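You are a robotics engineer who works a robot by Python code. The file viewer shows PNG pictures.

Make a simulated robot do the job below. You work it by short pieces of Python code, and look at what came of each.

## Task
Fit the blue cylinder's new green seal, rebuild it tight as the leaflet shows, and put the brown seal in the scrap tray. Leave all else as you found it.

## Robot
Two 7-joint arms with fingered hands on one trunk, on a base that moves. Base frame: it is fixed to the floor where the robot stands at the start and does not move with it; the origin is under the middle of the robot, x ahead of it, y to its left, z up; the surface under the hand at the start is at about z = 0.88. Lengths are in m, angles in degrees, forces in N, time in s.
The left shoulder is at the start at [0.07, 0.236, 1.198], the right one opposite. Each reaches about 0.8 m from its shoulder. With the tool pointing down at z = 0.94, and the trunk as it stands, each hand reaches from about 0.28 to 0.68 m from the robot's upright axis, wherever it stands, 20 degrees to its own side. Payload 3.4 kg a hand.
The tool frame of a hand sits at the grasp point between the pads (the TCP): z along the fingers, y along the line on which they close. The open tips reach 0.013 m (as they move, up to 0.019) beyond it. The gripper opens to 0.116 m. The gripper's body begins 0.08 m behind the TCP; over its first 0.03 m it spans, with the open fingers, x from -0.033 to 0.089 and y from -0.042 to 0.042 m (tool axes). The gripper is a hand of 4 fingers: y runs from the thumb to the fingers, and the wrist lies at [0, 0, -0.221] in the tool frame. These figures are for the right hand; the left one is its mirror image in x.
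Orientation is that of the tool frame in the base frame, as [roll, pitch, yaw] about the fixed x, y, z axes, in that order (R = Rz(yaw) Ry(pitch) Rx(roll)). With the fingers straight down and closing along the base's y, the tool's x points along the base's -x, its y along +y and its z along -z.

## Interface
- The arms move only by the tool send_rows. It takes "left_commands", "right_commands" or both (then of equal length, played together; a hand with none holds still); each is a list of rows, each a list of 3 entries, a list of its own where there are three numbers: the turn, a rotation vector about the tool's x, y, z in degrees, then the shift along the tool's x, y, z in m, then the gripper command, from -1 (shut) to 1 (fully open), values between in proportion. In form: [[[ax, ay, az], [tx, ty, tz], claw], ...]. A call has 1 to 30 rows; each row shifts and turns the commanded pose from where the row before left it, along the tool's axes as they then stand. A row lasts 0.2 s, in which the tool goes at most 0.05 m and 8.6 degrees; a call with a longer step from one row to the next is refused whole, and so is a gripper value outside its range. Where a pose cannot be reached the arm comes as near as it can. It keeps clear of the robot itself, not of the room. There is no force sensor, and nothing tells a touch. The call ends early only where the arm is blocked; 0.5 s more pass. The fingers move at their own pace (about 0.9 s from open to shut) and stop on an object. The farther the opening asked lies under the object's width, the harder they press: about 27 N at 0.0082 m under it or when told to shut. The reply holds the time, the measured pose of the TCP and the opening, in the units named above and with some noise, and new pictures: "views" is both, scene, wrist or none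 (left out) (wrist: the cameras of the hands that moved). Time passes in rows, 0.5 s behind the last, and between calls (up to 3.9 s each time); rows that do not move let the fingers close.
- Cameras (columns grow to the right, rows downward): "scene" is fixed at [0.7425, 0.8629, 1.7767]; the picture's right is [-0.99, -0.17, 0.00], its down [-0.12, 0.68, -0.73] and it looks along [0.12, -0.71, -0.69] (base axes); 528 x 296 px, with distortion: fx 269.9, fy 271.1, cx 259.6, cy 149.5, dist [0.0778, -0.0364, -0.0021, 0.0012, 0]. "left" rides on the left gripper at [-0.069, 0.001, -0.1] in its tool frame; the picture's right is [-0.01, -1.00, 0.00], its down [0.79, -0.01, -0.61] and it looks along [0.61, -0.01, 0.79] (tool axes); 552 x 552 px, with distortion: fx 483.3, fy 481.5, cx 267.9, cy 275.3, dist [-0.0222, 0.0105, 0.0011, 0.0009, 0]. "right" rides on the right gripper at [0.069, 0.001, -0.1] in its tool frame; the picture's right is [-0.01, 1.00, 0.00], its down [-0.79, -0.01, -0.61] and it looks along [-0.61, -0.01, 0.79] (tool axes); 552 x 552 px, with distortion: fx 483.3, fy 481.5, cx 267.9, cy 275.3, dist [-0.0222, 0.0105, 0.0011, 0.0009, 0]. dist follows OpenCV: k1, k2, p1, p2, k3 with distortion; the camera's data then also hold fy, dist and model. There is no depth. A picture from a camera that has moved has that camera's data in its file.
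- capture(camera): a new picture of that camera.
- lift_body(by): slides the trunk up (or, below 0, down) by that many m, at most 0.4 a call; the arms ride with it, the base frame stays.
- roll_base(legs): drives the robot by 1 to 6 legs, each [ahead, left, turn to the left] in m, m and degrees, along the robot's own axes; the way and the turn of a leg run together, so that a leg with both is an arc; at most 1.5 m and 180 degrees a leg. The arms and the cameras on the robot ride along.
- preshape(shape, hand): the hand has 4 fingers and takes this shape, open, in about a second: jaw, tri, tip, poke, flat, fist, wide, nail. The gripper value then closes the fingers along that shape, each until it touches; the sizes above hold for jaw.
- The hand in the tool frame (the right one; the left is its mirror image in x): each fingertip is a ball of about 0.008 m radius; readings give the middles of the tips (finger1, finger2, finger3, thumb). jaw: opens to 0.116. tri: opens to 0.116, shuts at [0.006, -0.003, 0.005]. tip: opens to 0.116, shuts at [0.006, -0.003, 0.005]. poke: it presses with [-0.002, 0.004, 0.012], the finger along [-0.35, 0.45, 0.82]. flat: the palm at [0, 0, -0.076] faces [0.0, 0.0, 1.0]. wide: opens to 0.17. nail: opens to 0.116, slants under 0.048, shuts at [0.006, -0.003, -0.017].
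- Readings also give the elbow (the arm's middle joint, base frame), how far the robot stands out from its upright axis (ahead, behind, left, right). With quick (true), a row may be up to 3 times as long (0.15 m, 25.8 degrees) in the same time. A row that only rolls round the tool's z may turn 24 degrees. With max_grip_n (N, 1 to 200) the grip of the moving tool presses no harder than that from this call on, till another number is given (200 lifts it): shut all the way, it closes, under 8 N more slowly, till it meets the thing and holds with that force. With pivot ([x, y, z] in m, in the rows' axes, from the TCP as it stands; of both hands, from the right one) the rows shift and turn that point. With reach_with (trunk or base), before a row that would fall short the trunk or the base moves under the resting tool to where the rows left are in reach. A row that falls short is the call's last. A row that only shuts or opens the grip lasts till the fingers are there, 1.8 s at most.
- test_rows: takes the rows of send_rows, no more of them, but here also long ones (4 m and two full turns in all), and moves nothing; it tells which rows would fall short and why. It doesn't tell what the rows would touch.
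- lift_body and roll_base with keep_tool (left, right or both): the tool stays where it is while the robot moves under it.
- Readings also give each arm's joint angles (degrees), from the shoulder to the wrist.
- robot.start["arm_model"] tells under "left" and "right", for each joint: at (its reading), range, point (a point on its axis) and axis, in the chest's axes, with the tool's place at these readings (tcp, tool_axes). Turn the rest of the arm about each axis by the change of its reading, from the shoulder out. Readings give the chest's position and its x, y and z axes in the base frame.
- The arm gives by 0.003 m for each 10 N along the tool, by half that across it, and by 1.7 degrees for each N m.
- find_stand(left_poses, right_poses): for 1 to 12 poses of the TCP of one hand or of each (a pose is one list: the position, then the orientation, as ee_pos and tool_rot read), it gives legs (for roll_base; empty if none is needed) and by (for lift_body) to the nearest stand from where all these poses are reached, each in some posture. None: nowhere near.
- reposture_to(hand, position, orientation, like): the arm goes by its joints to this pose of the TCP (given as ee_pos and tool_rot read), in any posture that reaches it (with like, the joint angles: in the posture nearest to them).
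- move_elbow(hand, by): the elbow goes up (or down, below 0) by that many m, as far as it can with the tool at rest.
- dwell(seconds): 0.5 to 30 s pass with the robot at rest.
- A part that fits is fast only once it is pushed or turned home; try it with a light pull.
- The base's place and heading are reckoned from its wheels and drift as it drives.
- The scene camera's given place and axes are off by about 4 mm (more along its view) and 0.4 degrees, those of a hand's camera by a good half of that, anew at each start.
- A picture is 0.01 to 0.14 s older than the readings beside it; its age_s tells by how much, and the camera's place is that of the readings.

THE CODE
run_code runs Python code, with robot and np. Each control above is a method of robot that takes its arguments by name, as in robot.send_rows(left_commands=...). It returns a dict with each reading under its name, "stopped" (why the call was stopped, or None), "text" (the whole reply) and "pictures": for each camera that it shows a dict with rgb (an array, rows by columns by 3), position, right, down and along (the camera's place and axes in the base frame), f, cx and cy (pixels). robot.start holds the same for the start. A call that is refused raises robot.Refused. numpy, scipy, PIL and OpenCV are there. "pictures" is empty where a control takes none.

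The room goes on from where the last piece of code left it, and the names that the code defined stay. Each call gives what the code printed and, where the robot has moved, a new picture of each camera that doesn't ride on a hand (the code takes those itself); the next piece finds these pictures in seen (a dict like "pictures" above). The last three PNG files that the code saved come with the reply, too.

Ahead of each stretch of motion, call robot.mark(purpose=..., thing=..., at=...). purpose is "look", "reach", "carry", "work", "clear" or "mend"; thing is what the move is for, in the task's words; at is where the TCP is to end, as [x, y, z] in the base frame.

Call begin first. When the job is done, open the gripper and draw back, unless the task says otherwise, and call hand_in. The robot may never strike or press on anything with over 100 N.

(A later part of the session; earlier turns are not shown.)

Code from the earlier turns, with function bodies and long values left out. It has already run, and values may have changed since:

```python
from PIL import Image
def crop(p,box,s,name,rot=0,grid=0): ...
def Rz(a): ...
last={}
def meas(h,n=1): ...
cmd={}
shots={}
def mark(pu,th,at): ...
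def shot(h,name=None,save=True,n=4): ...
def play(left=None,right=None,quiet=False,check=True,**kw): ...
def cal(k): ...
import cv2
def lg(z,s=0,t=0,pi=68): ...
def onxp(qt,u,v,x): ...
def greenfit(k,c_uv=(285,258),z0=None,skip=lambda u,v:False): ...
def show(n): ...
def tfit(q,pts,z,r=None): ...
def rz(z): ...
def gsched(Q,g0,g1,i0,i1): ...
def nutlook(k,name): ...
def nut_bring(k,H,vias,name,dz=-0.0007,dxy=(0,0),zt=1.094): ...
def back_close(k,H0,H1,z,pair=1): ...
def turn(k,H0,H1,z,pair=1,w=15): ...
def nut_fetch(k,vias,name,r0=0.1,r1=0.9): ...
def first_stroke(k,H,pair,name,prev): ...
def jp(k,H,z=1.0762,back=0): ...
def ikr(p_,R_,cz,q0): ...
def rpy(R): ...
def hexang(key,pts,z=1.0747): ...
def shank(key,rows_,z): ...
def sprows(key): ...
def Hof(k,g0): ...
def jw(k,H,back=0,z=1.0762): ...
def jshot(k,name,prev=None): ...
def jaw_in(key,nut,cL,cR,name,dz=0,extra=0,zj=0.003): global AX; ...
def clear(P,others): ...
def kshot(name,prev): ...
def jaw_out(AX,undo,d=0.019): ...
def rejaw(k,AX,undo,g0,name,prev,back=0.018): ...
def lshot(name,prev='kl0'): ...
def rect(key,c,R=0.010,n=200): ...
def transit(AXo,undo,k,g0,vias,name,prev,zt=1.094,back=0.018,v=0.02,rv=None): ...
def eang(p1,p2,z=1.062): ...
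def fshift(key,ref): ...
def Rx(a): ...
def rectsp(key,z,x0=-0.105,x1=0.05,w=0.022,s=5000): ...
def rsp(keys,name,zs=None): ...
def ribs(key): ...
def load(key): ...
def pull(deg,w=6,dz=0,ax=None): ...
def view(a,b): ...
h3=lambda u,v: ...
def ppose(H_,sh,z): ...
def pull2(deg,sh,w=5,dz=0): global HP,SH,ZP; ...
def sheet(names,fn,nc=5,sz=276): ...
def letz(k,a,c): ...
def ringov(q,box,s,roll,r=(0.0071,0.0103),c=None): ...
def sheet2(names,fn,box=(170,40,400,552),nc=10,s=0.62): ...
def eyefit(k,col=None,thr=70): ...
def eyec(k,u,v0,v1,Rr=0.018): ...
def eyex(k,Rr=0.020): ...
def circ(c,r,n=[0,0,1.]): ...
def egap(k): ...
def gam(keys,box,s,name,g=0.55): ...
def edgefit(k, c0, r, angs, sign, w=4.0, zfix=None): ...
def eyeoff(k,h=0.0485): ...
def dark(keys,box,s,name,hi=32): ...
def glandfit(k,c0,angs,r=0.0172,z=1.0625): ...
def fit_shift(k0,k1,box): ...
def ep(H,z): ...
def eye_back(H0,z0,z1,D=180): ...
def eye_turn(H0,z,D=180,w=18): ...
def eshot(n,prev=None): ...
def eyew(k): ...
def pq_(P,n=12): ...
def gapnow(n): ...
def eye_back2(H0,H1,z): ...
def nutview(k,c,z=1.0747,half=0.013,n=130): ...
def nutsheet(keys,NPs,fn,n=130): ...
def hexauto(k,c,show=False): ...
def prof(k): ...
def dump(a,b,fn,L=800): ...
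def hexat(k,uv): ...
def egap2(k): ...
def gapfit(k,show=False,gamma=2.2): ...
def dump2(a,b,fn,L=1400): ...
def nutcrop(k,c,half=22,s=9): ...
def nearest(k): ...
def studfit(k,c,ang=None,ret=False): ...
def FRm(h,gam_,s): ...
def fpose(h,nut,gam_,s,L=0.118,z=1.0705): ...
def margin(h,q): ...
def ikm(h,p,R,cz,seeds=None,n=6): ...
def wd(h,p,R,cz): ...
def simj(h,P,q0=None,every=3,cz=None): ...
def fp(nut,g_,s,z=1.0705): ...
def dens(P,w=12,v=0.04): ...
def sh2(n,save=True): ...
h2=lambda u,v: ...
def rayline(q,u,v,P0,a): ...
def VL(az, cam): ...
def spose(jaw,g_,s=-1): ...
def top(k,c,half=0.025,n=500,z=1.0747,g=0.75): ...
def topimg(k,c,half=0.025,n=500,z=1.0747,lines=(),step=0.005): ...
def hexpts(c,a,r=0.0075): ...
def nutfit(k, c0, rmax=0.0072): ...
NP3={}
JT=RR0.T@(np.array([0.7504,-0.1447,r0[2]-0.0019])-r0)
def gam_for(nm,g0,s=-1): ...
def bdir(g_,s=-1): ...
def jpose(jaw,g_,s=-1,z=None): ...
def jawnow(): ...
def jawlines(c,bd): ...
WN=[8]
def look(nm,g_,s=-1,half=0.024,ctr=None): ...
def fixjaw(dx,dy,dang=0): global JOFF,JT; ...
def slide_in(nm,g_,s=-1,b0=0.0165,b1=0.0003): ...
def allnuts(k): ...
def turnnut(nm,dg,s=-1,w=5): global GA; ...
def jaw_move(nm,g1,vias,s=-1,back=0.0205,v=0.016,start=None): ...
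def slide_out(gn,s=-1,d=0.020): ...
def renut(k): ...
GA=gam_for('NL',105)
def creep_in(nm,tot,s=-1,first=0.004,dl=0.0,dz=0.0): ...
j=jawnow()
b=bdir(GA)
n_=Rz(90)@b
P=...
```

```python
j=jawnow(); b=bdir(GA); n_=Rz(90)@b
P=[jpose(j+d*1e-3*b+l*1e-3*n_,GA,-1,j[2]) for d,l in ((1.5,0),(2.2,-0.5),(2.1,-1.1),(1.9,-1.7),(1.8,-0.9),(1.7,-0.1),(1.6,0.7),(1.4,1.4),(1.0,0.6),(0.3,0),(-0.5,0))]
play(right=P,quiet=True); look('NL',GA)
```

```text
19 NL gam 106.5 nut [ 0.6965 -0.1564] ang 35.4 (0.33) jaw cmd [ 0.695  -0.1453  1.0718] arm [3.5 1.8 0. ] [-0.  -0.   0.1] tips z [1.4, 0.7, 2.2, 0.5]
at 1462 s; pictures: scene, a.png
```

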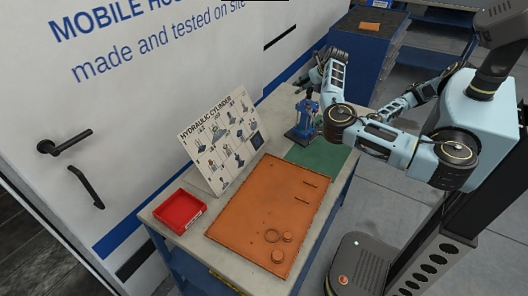

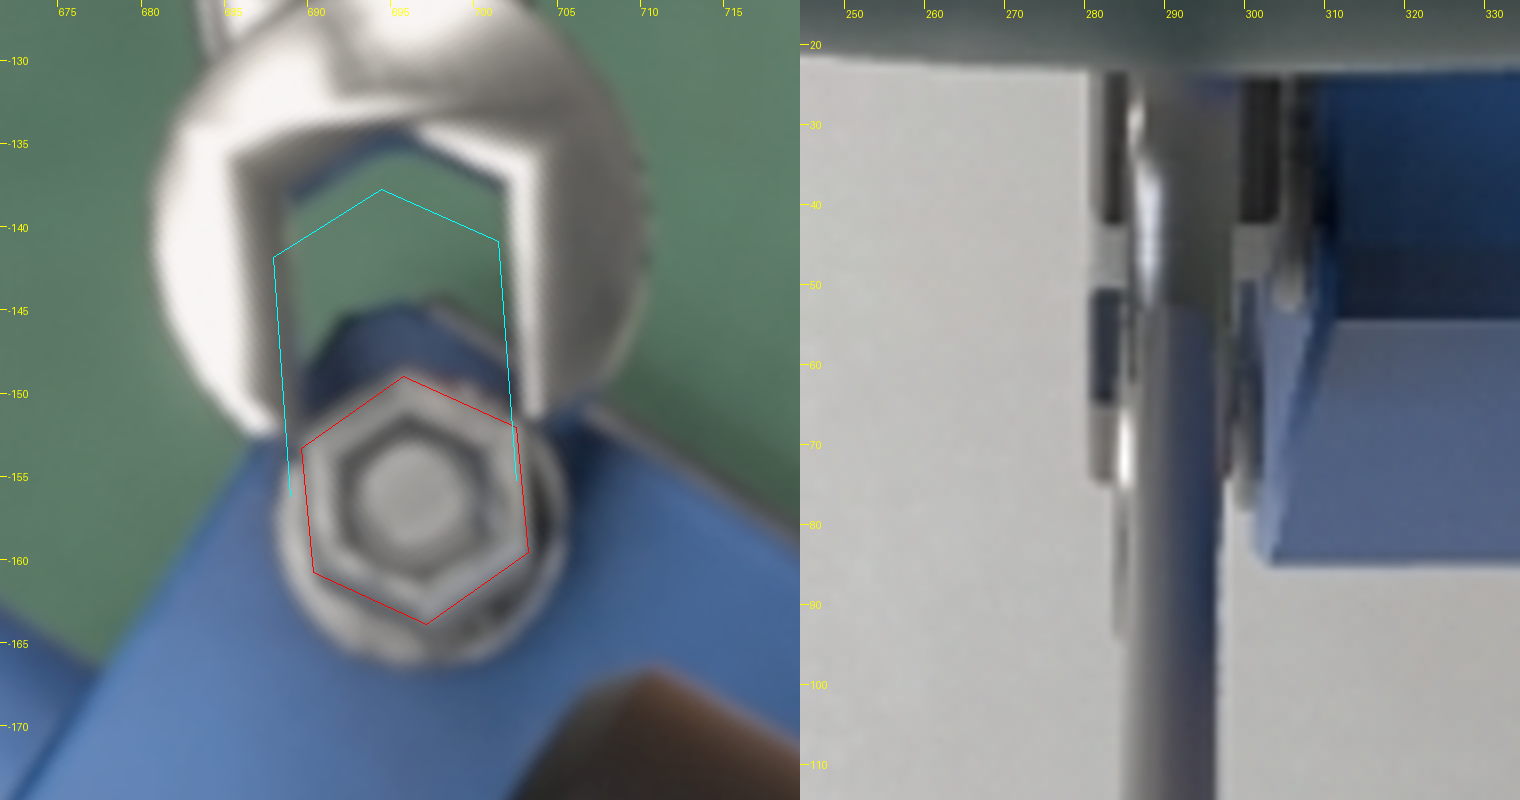

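```python
def reg(k,ref,c,box,half=0.025,n=500):
    a=top(ref,c,half,n).mean(2).astype(np.float32); b=top(k,c,half,n).mean(2).astype(np.float32)
    x0,y0,x1,y1=[int(v) for v in ((box[0]-c[0]+half)*1e4,(half-(box[3]-c[1]))*1e4,(box[2]-c[0]+half)*1e4,(half-(box[1]-c[1]))*1e4)]
    m=cv2.matchTemplate(b,a[y0:y1,x0:x1],cv2.TM_CCOEFF_NORMED); y,x=np.unravel_index(m.argmax(),m.shape); return np.array([x-x0,-(y-y0)])/10.
c=np.array([0.696,-0.146,0])
for k in range(14,20):
    k='wl%d'%k; a=reg(k,'wl16',c,(0.680,-0.143,0.711,-0.126)); b=reg(k,'wl16',c,(0.691,-0.165,0.702,-0.151)); print(k,'jaw',a,'nut',b,'rel',(a-b).round(1))
W=Image.new('RGB',(1800,1200))
for i,k in enumerate(['wl15','wl16','wl17','wl18','wl19']):
    cc=nutfit(k,NP3['NL'],0.0058)[0]; W.paste(topimg(k,cc+[0,0.003,0],0.012,600,lines=[(hexpts(cc,34.5),'red')] if 0 else []),(600*(i%3),600*(i//3)))
cc=nutfit('wl9',NP3['FL'],0.0058)[0]; W.paste(topimg('wl9',cc,0.012,600),(1200,600))
W.save('a.png'); print(last['text'])
s=shot('scene','ws1',save=False,n=8); crop(s,(270,40,480,190),7,'b.png')
```

```text
wl14 jaw [-1.9  5. ] nut [-0.3 -0.4] rel [-1.6  5.4]
wl15 jaw [ 0.  -2.8] nut [ 0.4 -3.7] rel [-0.4  0.9]
wl16 jaw [0. 0.] nut [0. 0.] rel [0. 0.]
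wl17 jaw [ 1.  -0.1] nut [ 0.2 -1.4] rel [0.8 1.3]
wl18 jaw [ 0.3 -0.5] nut [ 0.2 -1.4] rel [0.1 0.9]
wl19 jaw [ 0.1 -0.4] nut [ 0.2 -1.2] rel [-0.1  0.8]
time_s: 1462.3
left_ee_pos: [0.7097, -0.1989, 1.1585]
left_tool_rot: [-180.0, 37.6, 122.1]
left_grip_width: 0.1159
left_shape: nail
left_fingertips: [[-0.0188, 0.0661, 0.0044], [0.0191, 0.0666, 0.0049], [0.0187, -0.0659, 0.0042], [-0.0185, -0.0666, 0.0046]]
left_joint angles: [87.4, -0.9, -77.6, 71.5, -118.2, 69.9, -53.8]
left_elbow: [0.6199, 0.2168, 1.2822]
right_ee_pos: [0.6539, -0.0169, 1.0762]
right_tool_rot: [90.0, -0.1, 106.5]
right_grip_width: 0.0075
right_shape: tri
right_fingertips: [[0.0188, 0.0042, 0.0014], [-0.02, 0.0064, 0.0007], [-0.0185, -0.008, 0.0022], [0.0193, -0.0039, 0.0005]]
right_joint angles: [22.4, 46.1, -67.1, 125.9, -52.7, -32.7, 90.4]
right_elbow: [0.2295, -0.2974, 1.0968]
right joints allow a turn about the tool's z of: [230.0, -310.0]
trunk travel left (down, up): [-0.794, 0.146]
robot x, y, heading: [0.2262, 0.1476, -20.5]
stands out: [0.643, 0.263, 0.292, 0.485]
chest position: [0.2284, 0.1458, 1.2869]
chest axes: [[0.9342, -0.3568, -0.0019], [0.3568, 0.9342, -0.0001], [0.0018, -0.0005, 1.0]]
at 1462 s; pictures: a.png, b.png
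```

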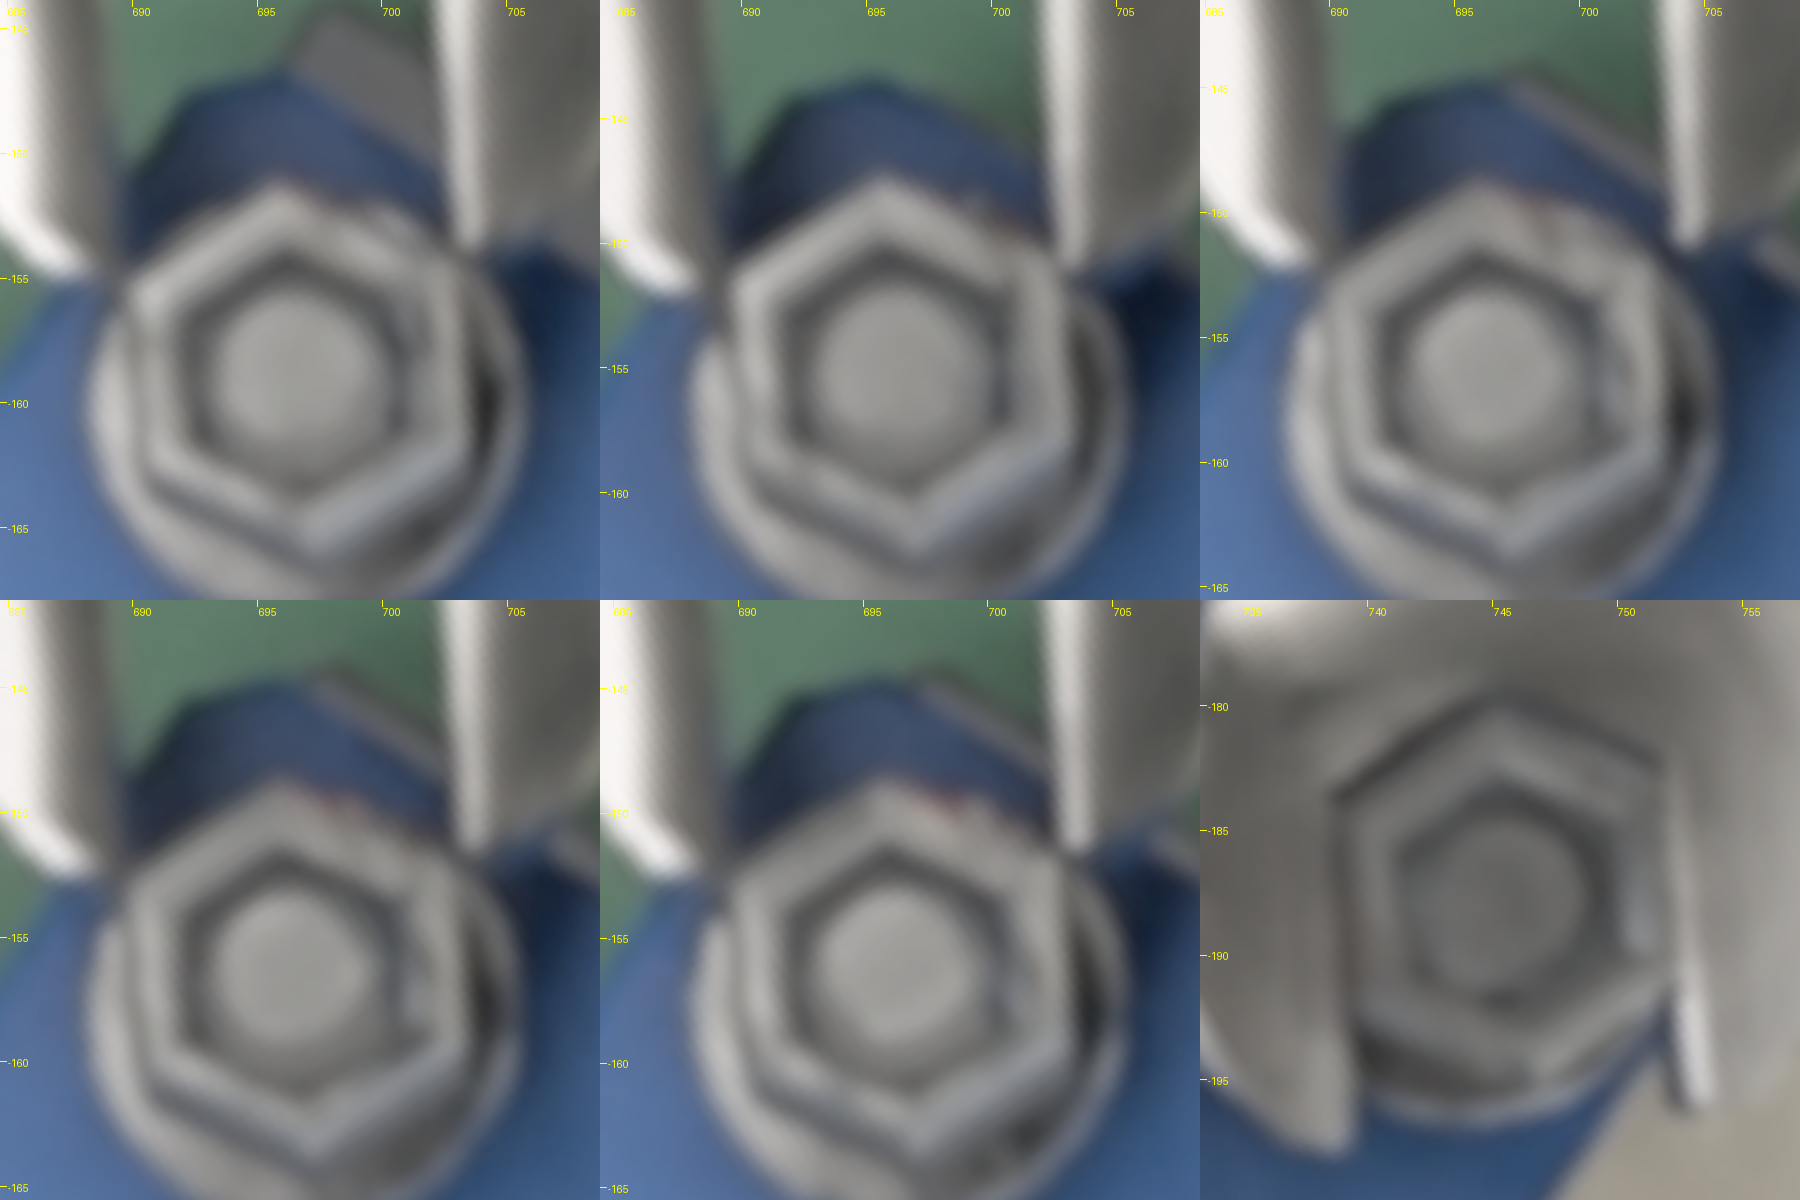

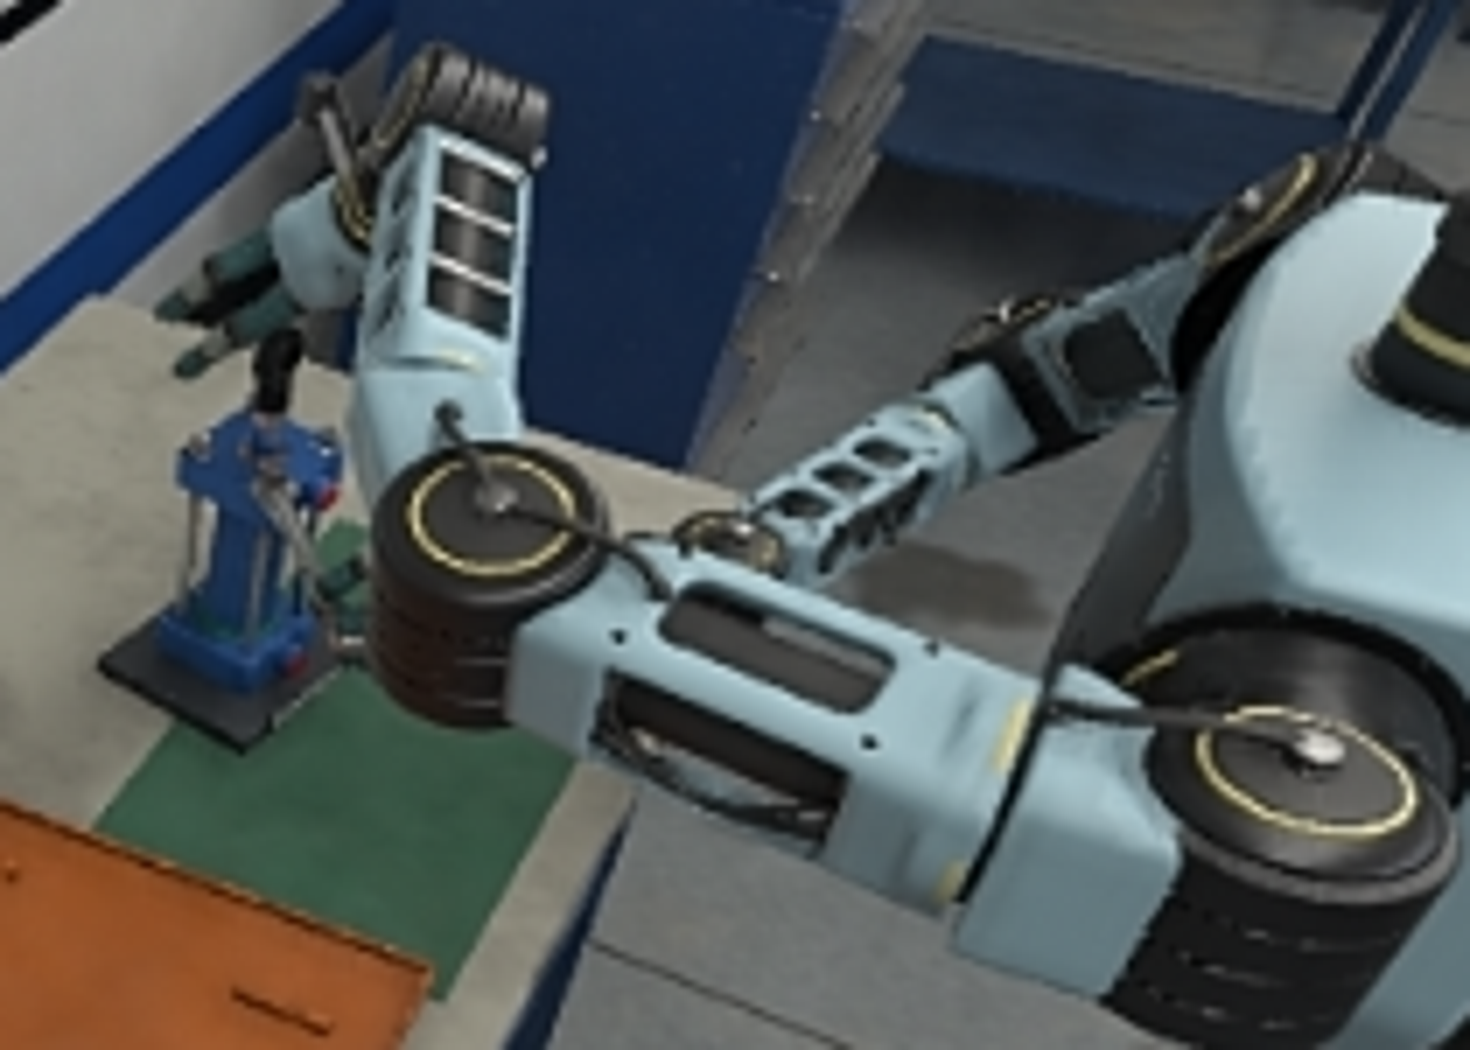

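```python
NP3['NL']=np.array([0.6963,-0.1553,0]); ZN=1.0716
def jst(nm,g0,B,al,l,s=-1,z=None):
    b=bdir(g0+al,s); return jpose(NP3[nm]+B*1e-3*b-l*1e-3*(Rz(90)@b),g0+al,s,ZN if z is None else z)
ENT=[(14.4,10,0),(14.1,10,1.2),(13.7,10,2.2),(12.5,9,2.3),(11.2,6.5,1.9),(9.4,4,1.2)]
G0=106.8
P=[jst('NL',G0,*x) for x in [(14,0,0),(17,1,0),(17.2,5.5,0),(17,10,0),(16,10,0)]+ENT]
play(right=P,quiet=True); GA=G0+4; look('NL',GA)
```

```text
20 NL gam 110.8 nut [ 0.6964 -0.157 ] ang 33.0 (0.33) jaw cmd [ 0.6961 -0.1458  1.0716] arm [ 5.1  0.8 -1.1] [0.2 0.2 0.1] tips z [1.4, 0.7, 2.2, 0.5]
at 1465 s; pictures: scene, a.png
```

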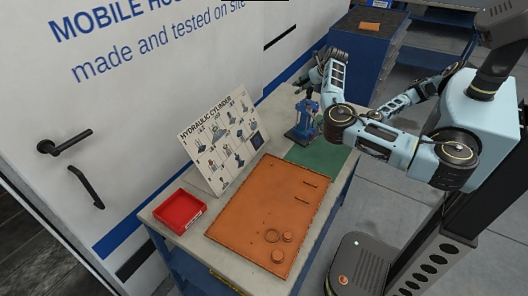

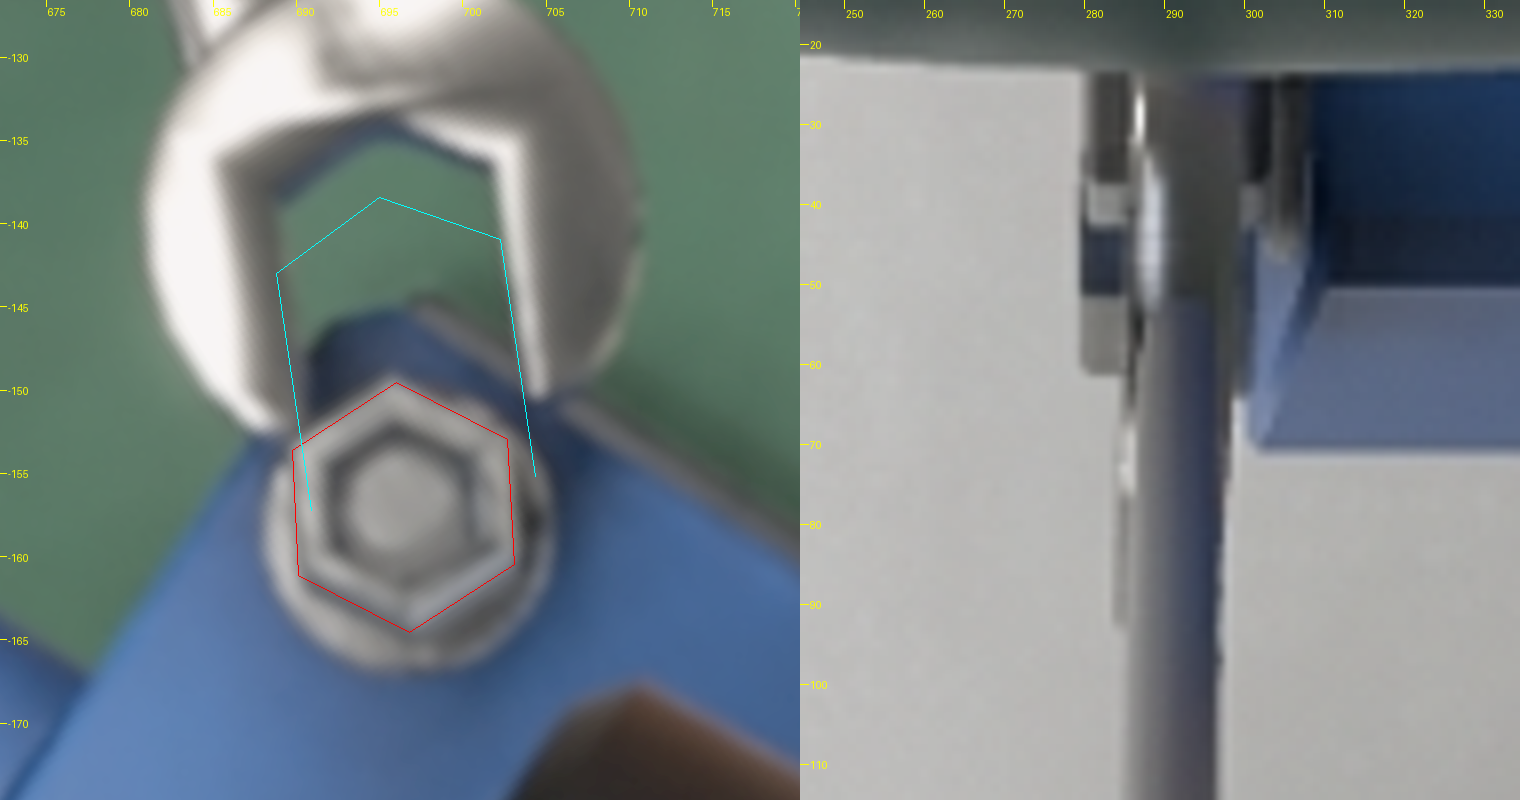

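```python
P=[jst('NL',G0,*x,z=1.0722) for x in [(13,6,0.8),(16.5,9,0),(17,10,-0.7),(15.6,10,-0.7),(14.3,10,-0.7)]]
play(right=P,quiet=True); GA=G0+10; look('NL',GA,half=0.014,ctr=NP3['NL']+[0,0.004,0])
```

```text
21 NL gam 116.8 nut [ 0.6962 -0.1557] ang 36.6 (0.38) jaw cmd [ 0.692  -0.1416  1.0722] arm [-0.2  1.3 -1.6] [ 0.3 -0.1  0. ] tips z [1.4, 0.7, 2.2, 0.5]
at 1466 s; pictures: scene, a.png
```

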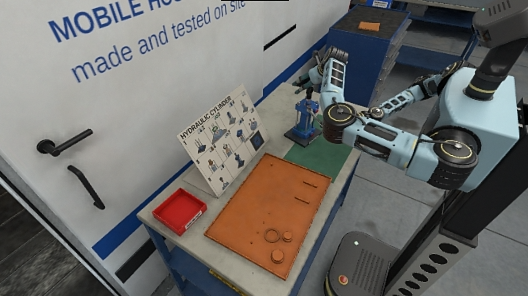

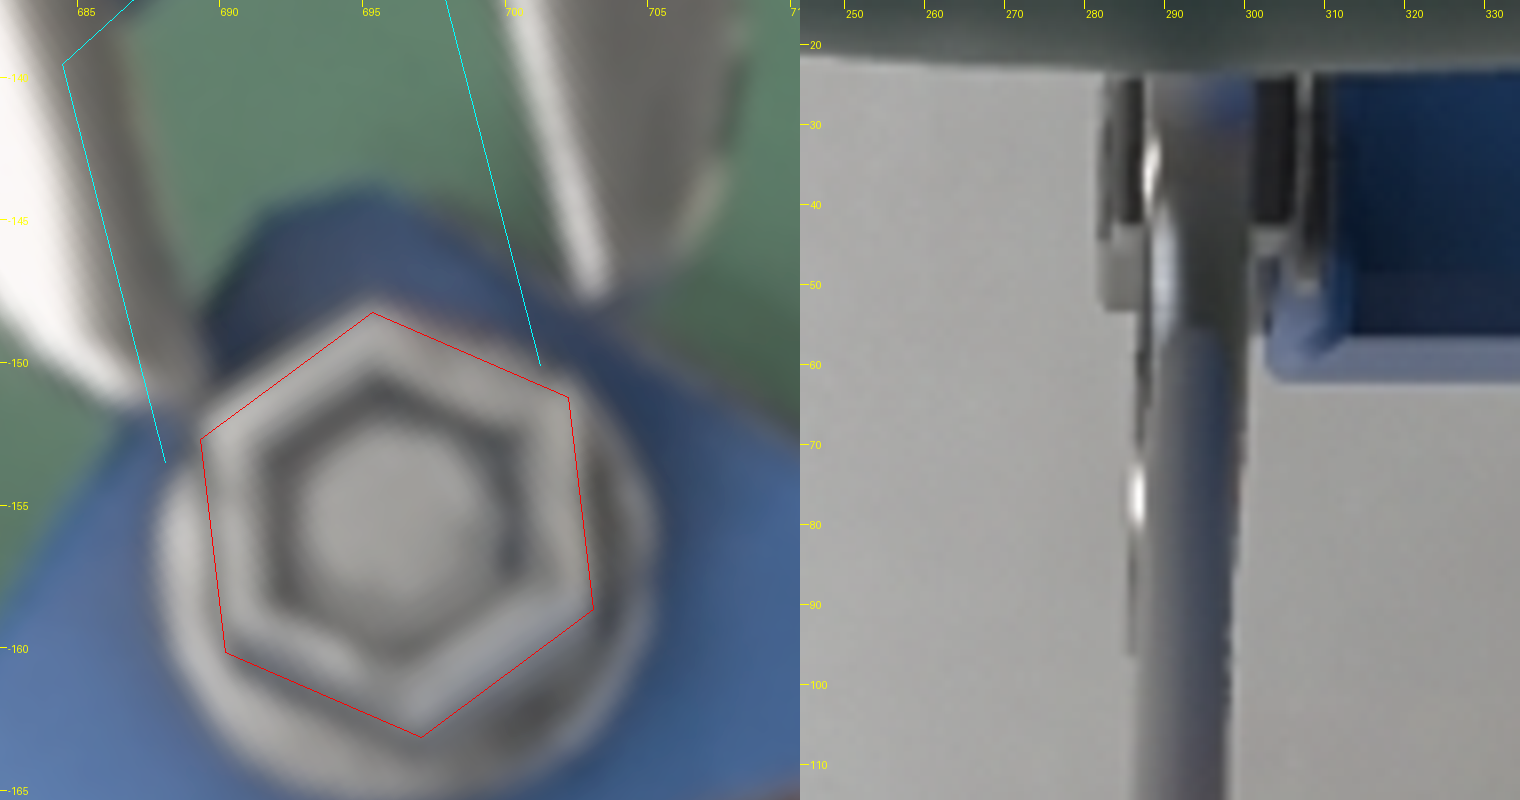

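```python
fixjaw(1.75,1.9,1.0); G0-=1.0; NP3['NL']=np.array([0.6962,-0.1556,0]); JT[1]=-0.0040; ZN=1.0712
P=[jst('NL',G0,*x) for x in [(17.2,10,0.6),(17,10,-0.3),(15.6,10,-0.3),(14.2,10,-0.3)]]
play(right=P,quiet=True); GA=G0+10; look('NL',GA,half=0.014,ctr=NP3['NL']+[0,0.004,0])
Image.fromarray(shots['wr%d'%(WN[0]-1)]['rgb']).resize((828,828)).save('b.png')
```

```text
22 NL gam 115.8 nut [ 0.6963 -0.1556] ang 34.7 (0.36) jaw cmd [ 0.6924 -0.1419  1.0712] arm [ 0.2 -0.7  0.5] [0.  0.1 0.1] tips z [1.4, 0.7, 2.2, 0.5]
at 1467 s; pictures: scene, a.png, b.png
```

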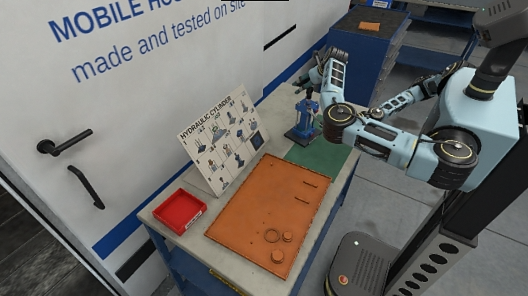

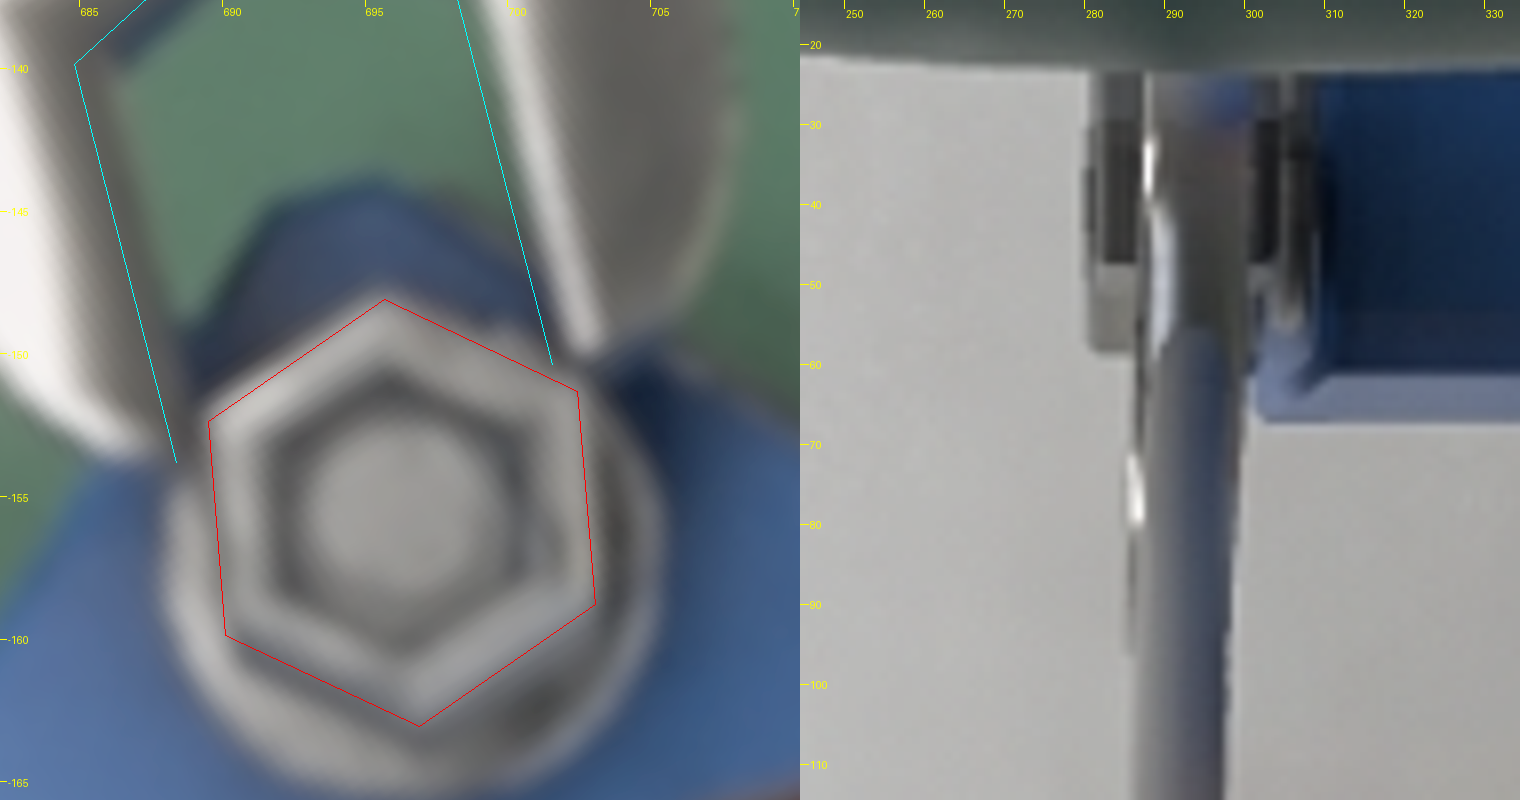

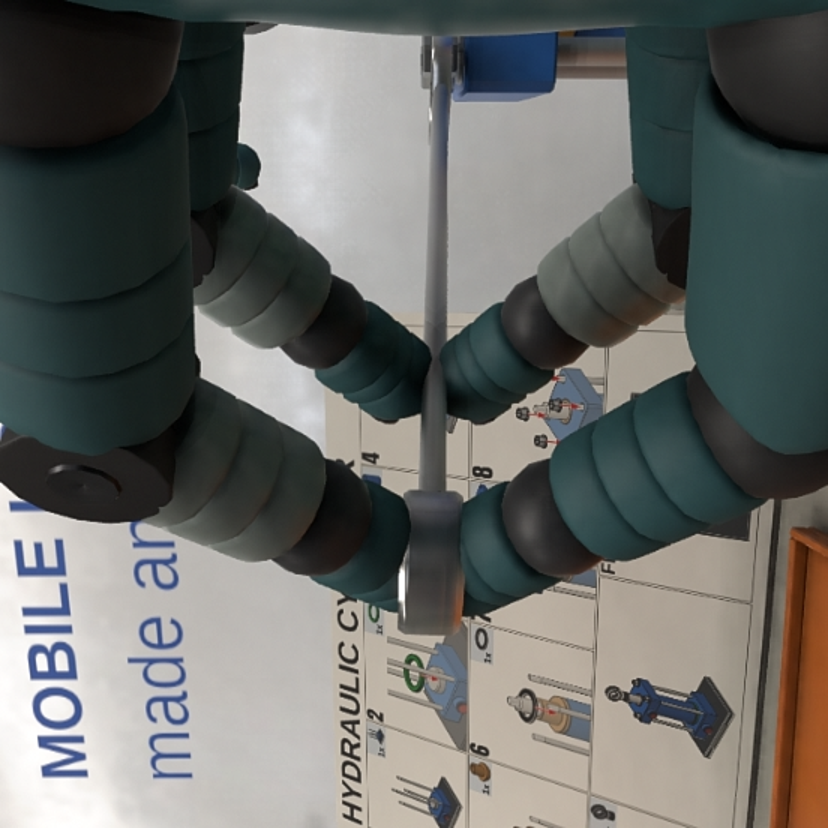

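```python
ZN=1.0716
P=[jst('NL',G0,*x) for x in [(14.2,10,0.9),(14.1,9.5,1.9),(13.6,8.5,2.2),(12.6,7,2.0),(11.2,5,1.5),(9.4,3,0.8)]]
play(right=P,quiet=True); GA=G0+3; look('NL',GA,half=0.014,ctr=NP3['NL']+[0,0.002,0])
```

```text
23 NL gam 108.8 nut [ 0.6963 -0.1557] ang 35.9 (0.35) jaw cmd [ 0.6958 -0.1462  1.0716] arm [-1.   0.4 -2.6] [0.1 0.  0.1] tips z [1.4, 0.7, 2.2, 0.5]
at 1469 s; pictures: scene, a.png
```

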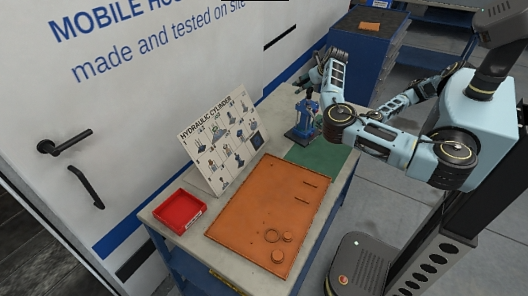

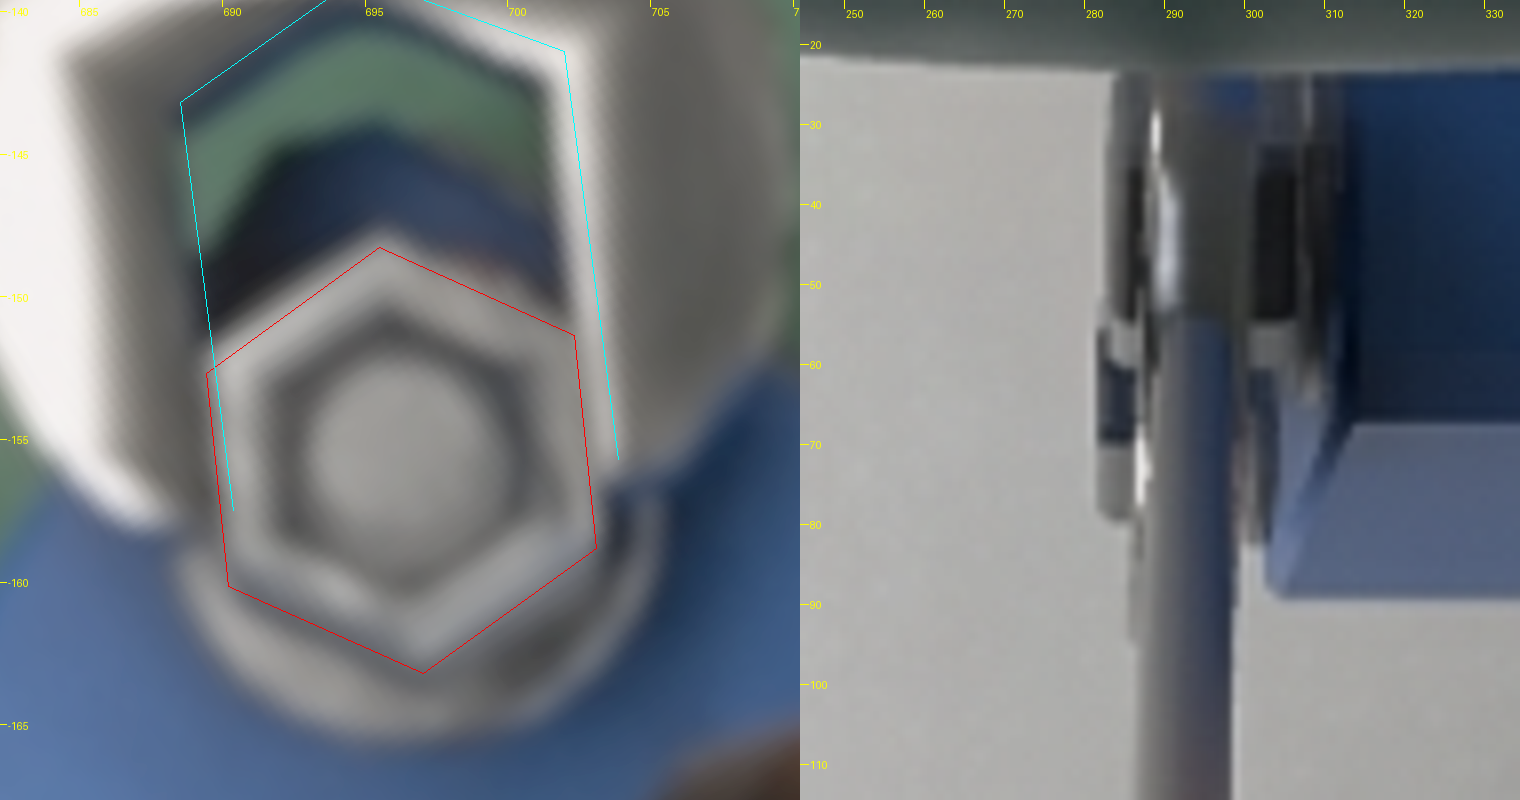

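```python
P=[jst('NL',G0,*x) for x in [(6.5,1.5,0.4),(3.5,0.5,0),(1.2,0,0)]]
play(right=P,quiet=True); GA=G0; look('NL',GA)
if (cmd['right'][1].T@(meas('right')[0]-cmd['right'][0]))[0]<0.003:
    mark('work','near-left nut: tighten with the spanner',jpose(NP3['NL'],GA-25)[0])
    turnnut('NL',12,w=4)
```

```text
24 NL gam 105.8 nut [ 0.6963 -0.1558] ang 34.5 (0.41) jaw cmd [ 0.6961 -0.1544  1.0716] arm [1.  1.4 0.4] [-0.  -0.1  0.1] tips z [1.4, 0.7, 2.2, 0.5]
25 NL gam 93.8 nut [ 0.6966 -0.1552] ang 28.2 (0.43) jaw cmd [ 0.6961 -0.1544  1.0716] arm [ 0.9  1.8 -4.6] [0.1 0.6 0.2] tips z [1.4, 2.1, 2.5, 0.0]
    NR 32.1 (+0.5,+0.3) NL 28.2 (+0.4,+0.4) FL 59.9 (+0.4,+0.4) FR 46.2 (+0.3,+0.1)
    mat corner px [-0.06  0.35]
at 1472 s; pictures: scene, a.png
```

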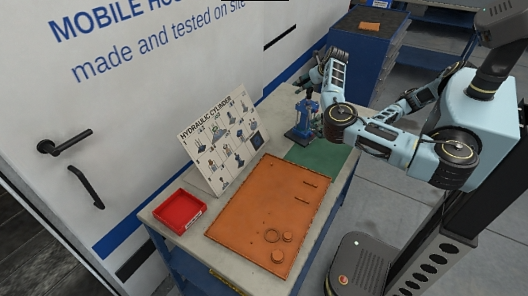

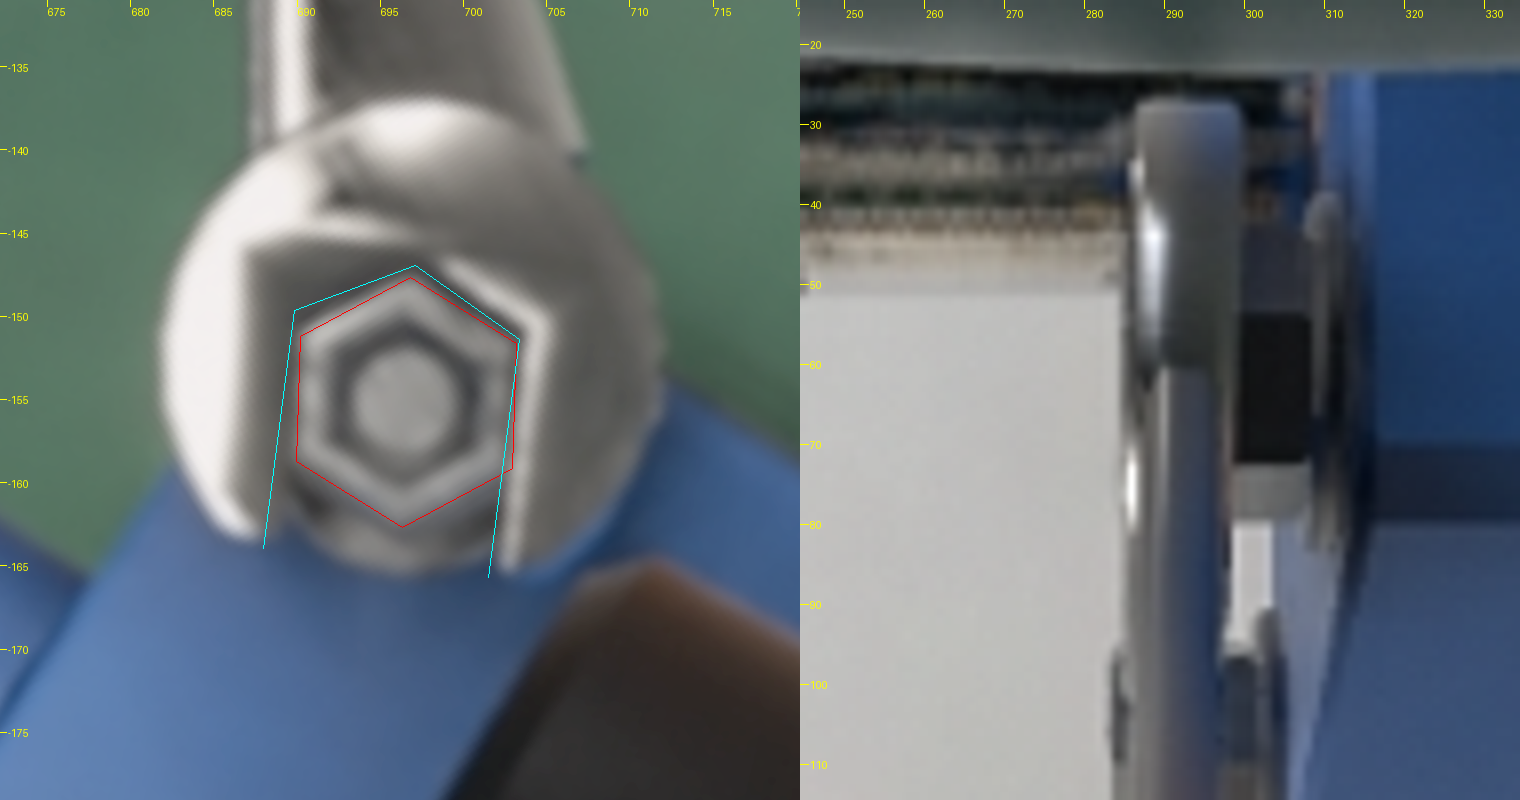

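```python
def turnnut(nm,dg,s=-1,w=5,dz=0):
    global GA
    j=jawnow(); n=max(1,int(np.ceil(abs(dg)/w)))
    play(right=[jpose(j,GA-dg*(i+1)/n,s,j[2]+dz*(i+1)/n) for i in range(n)],quiet=True); GA-=dg
    look(nm,GA,s); allnuts('wl%d'%(WN[0]-1))
turnnut('NL',9,w=3,dz=-0.0013)
```

```text
26 NL gam 84.8 nut [ 0.697  -0.1559] ang 19.8 (0.31) jaw cmd [ 0.6961 -0.1544  1.0703] arm [ 1.8  0.3 -4.1] [ 0.4  0.8 -0.2] tips z [1.4, 2.1, 2.5, 1.1]
    NR 32.3 (+1.2,-0.1) NL 19.8 (+0.8,-0.3) FL 59.5 (+1.0,-0.2) FR 45.4 (+0.8,-0.2)
    mat corner px [-0.23  0.86]
at 1473 s; pictures: scene, a.png
```

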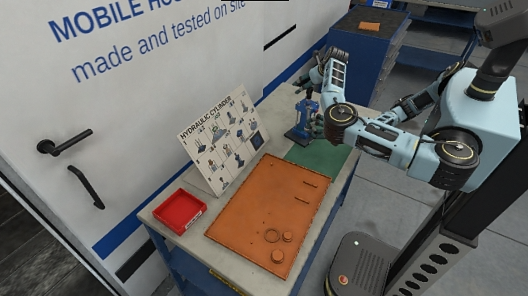

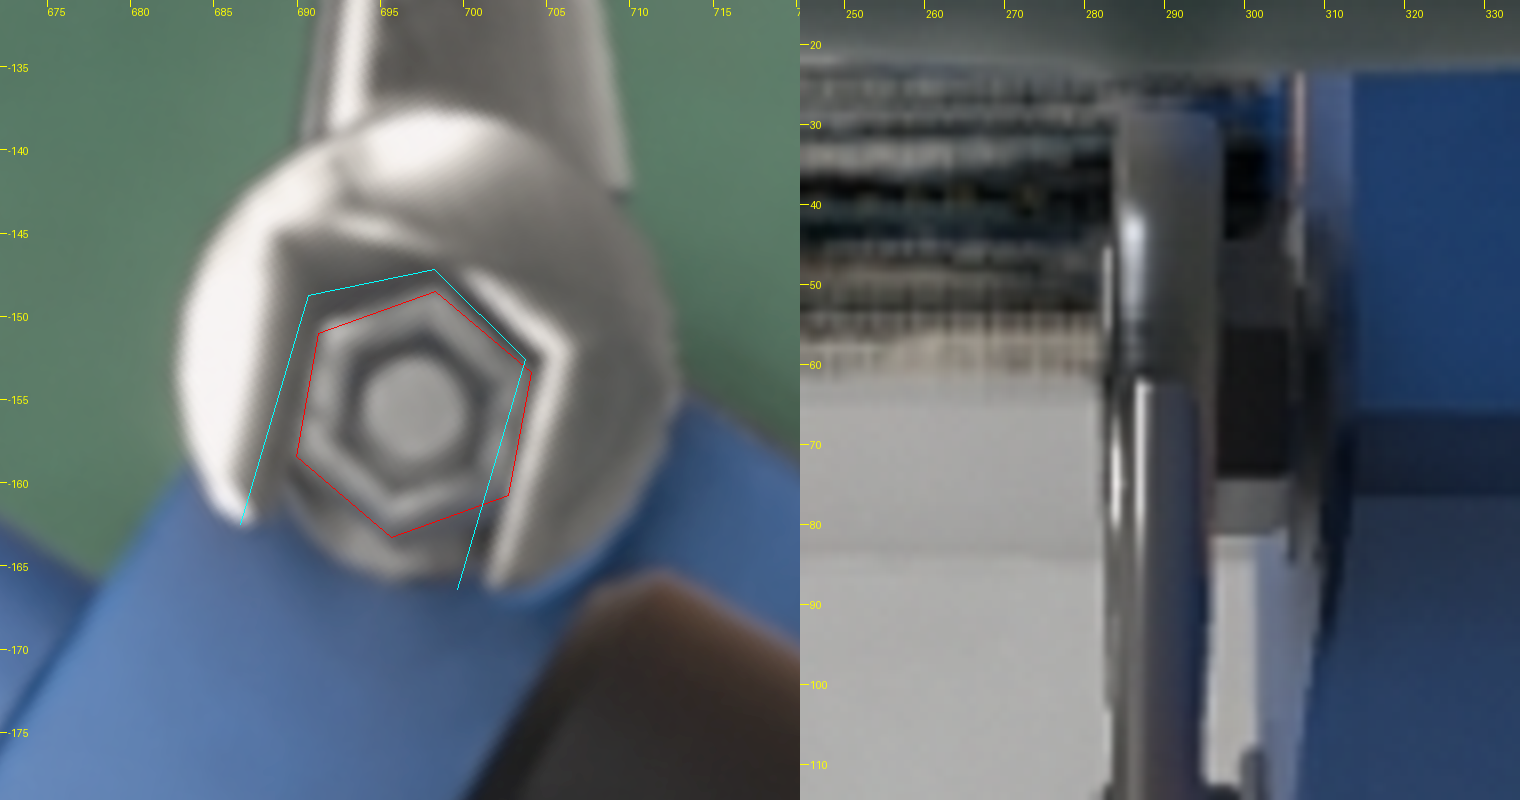

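```python
dump2(138,172,'h1.txt',520); dump2(283,323,'h2.txt',460)
al=list(shots.keys()); print(al[al.index('r105'):al.index('sp1')])
```

```text
h1.txt 12515
h2.txt 9203
['r105', 'r106', 'ribs_placed', 'r107', 'r108', 'r109', 'r110', 'r111', 'l49', 'r112', 'l50', 'r113', 'l51', 'r114', 'r115', 'r116', 'r117', 'r118', 'r119', 'r120', 'r121', 'r122', 'nut_NL', 'r123', 'r124', 'r125', 'r126', 'r127', 'r128', 'r129', 'nut_FL', 'r130', 'r131', 'r132', 'r133', 'r134', 'nut_FR', 'r135', 'r136', 'r137', 'r138', 'r139', 'nut_NR', 'r140', 'head_held', 'r141', 'l52', 'head_set', 'r142', 'l53', 'r143', 'l54', 'gland_held', 'r144', 'r145', 'l55', 'gland_set', 'gland_set2', 'r146', 'rod_held', 'r147', 'r148', 'l56', 'rod_set', 'r149', 'barrel_held', 'r150', 'l57', 'barrel_set', 'l58', 'l59', 'l60', 'l61', 'l62', 'l63', 'l64', 'S5', 'l65', 'seal_now', 'scene_now', 'seal2', 'seal3', 'seal4', 'seal5', 'park1', 'park2', 'park3', 'sc', 'park4', 'green1', 'green2', 'green3', 'green4', 'green5', 'green6', 'green7', 'green8', 'green9', 'green10', 'barrel_held2', 'bar1', 'bar1l', 'bar2', 'bar2l', 'bar3', 'bar3l', 'rod1', 'rod2', 'rod2l', 'rod3', 'rod3l', 'rod4', 'rod5', 'gl1', 'gl2', 'gl2l', 'gl3', 'gl3l', 'hd1', 'hd1l', 'hd2', 'hd2l', 'hd3', 'hd3l', 'hd4', 'hd4l', 'n1', 'n2', 'n2l', 'n3', 'n3l', 'n4', 'n4l', 'n5', 'n6', 'n6l', 'n7', 'n8', 'n9', 'n9l', 'n10', 'n10l', 'm1', 'm2', 'm2l', 'm3', 'm4', 'm5', 'm6', 'm7', 'm8', 'm9', 'm10', 'o1', 'o2', 'o2l', 'o3', 'o4', 'o5', 'o6', 'o7', 'o8', 'o9', 'q1', 'q2', 'q2l', 'q3', 'q4', 'q5', 'q6', 'q7', 'q8', 'q9', 'q10', 'q11', 'q12', 'top1', 'top1l']
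at 1473 s; pictures: none, as the robot has not moved
```

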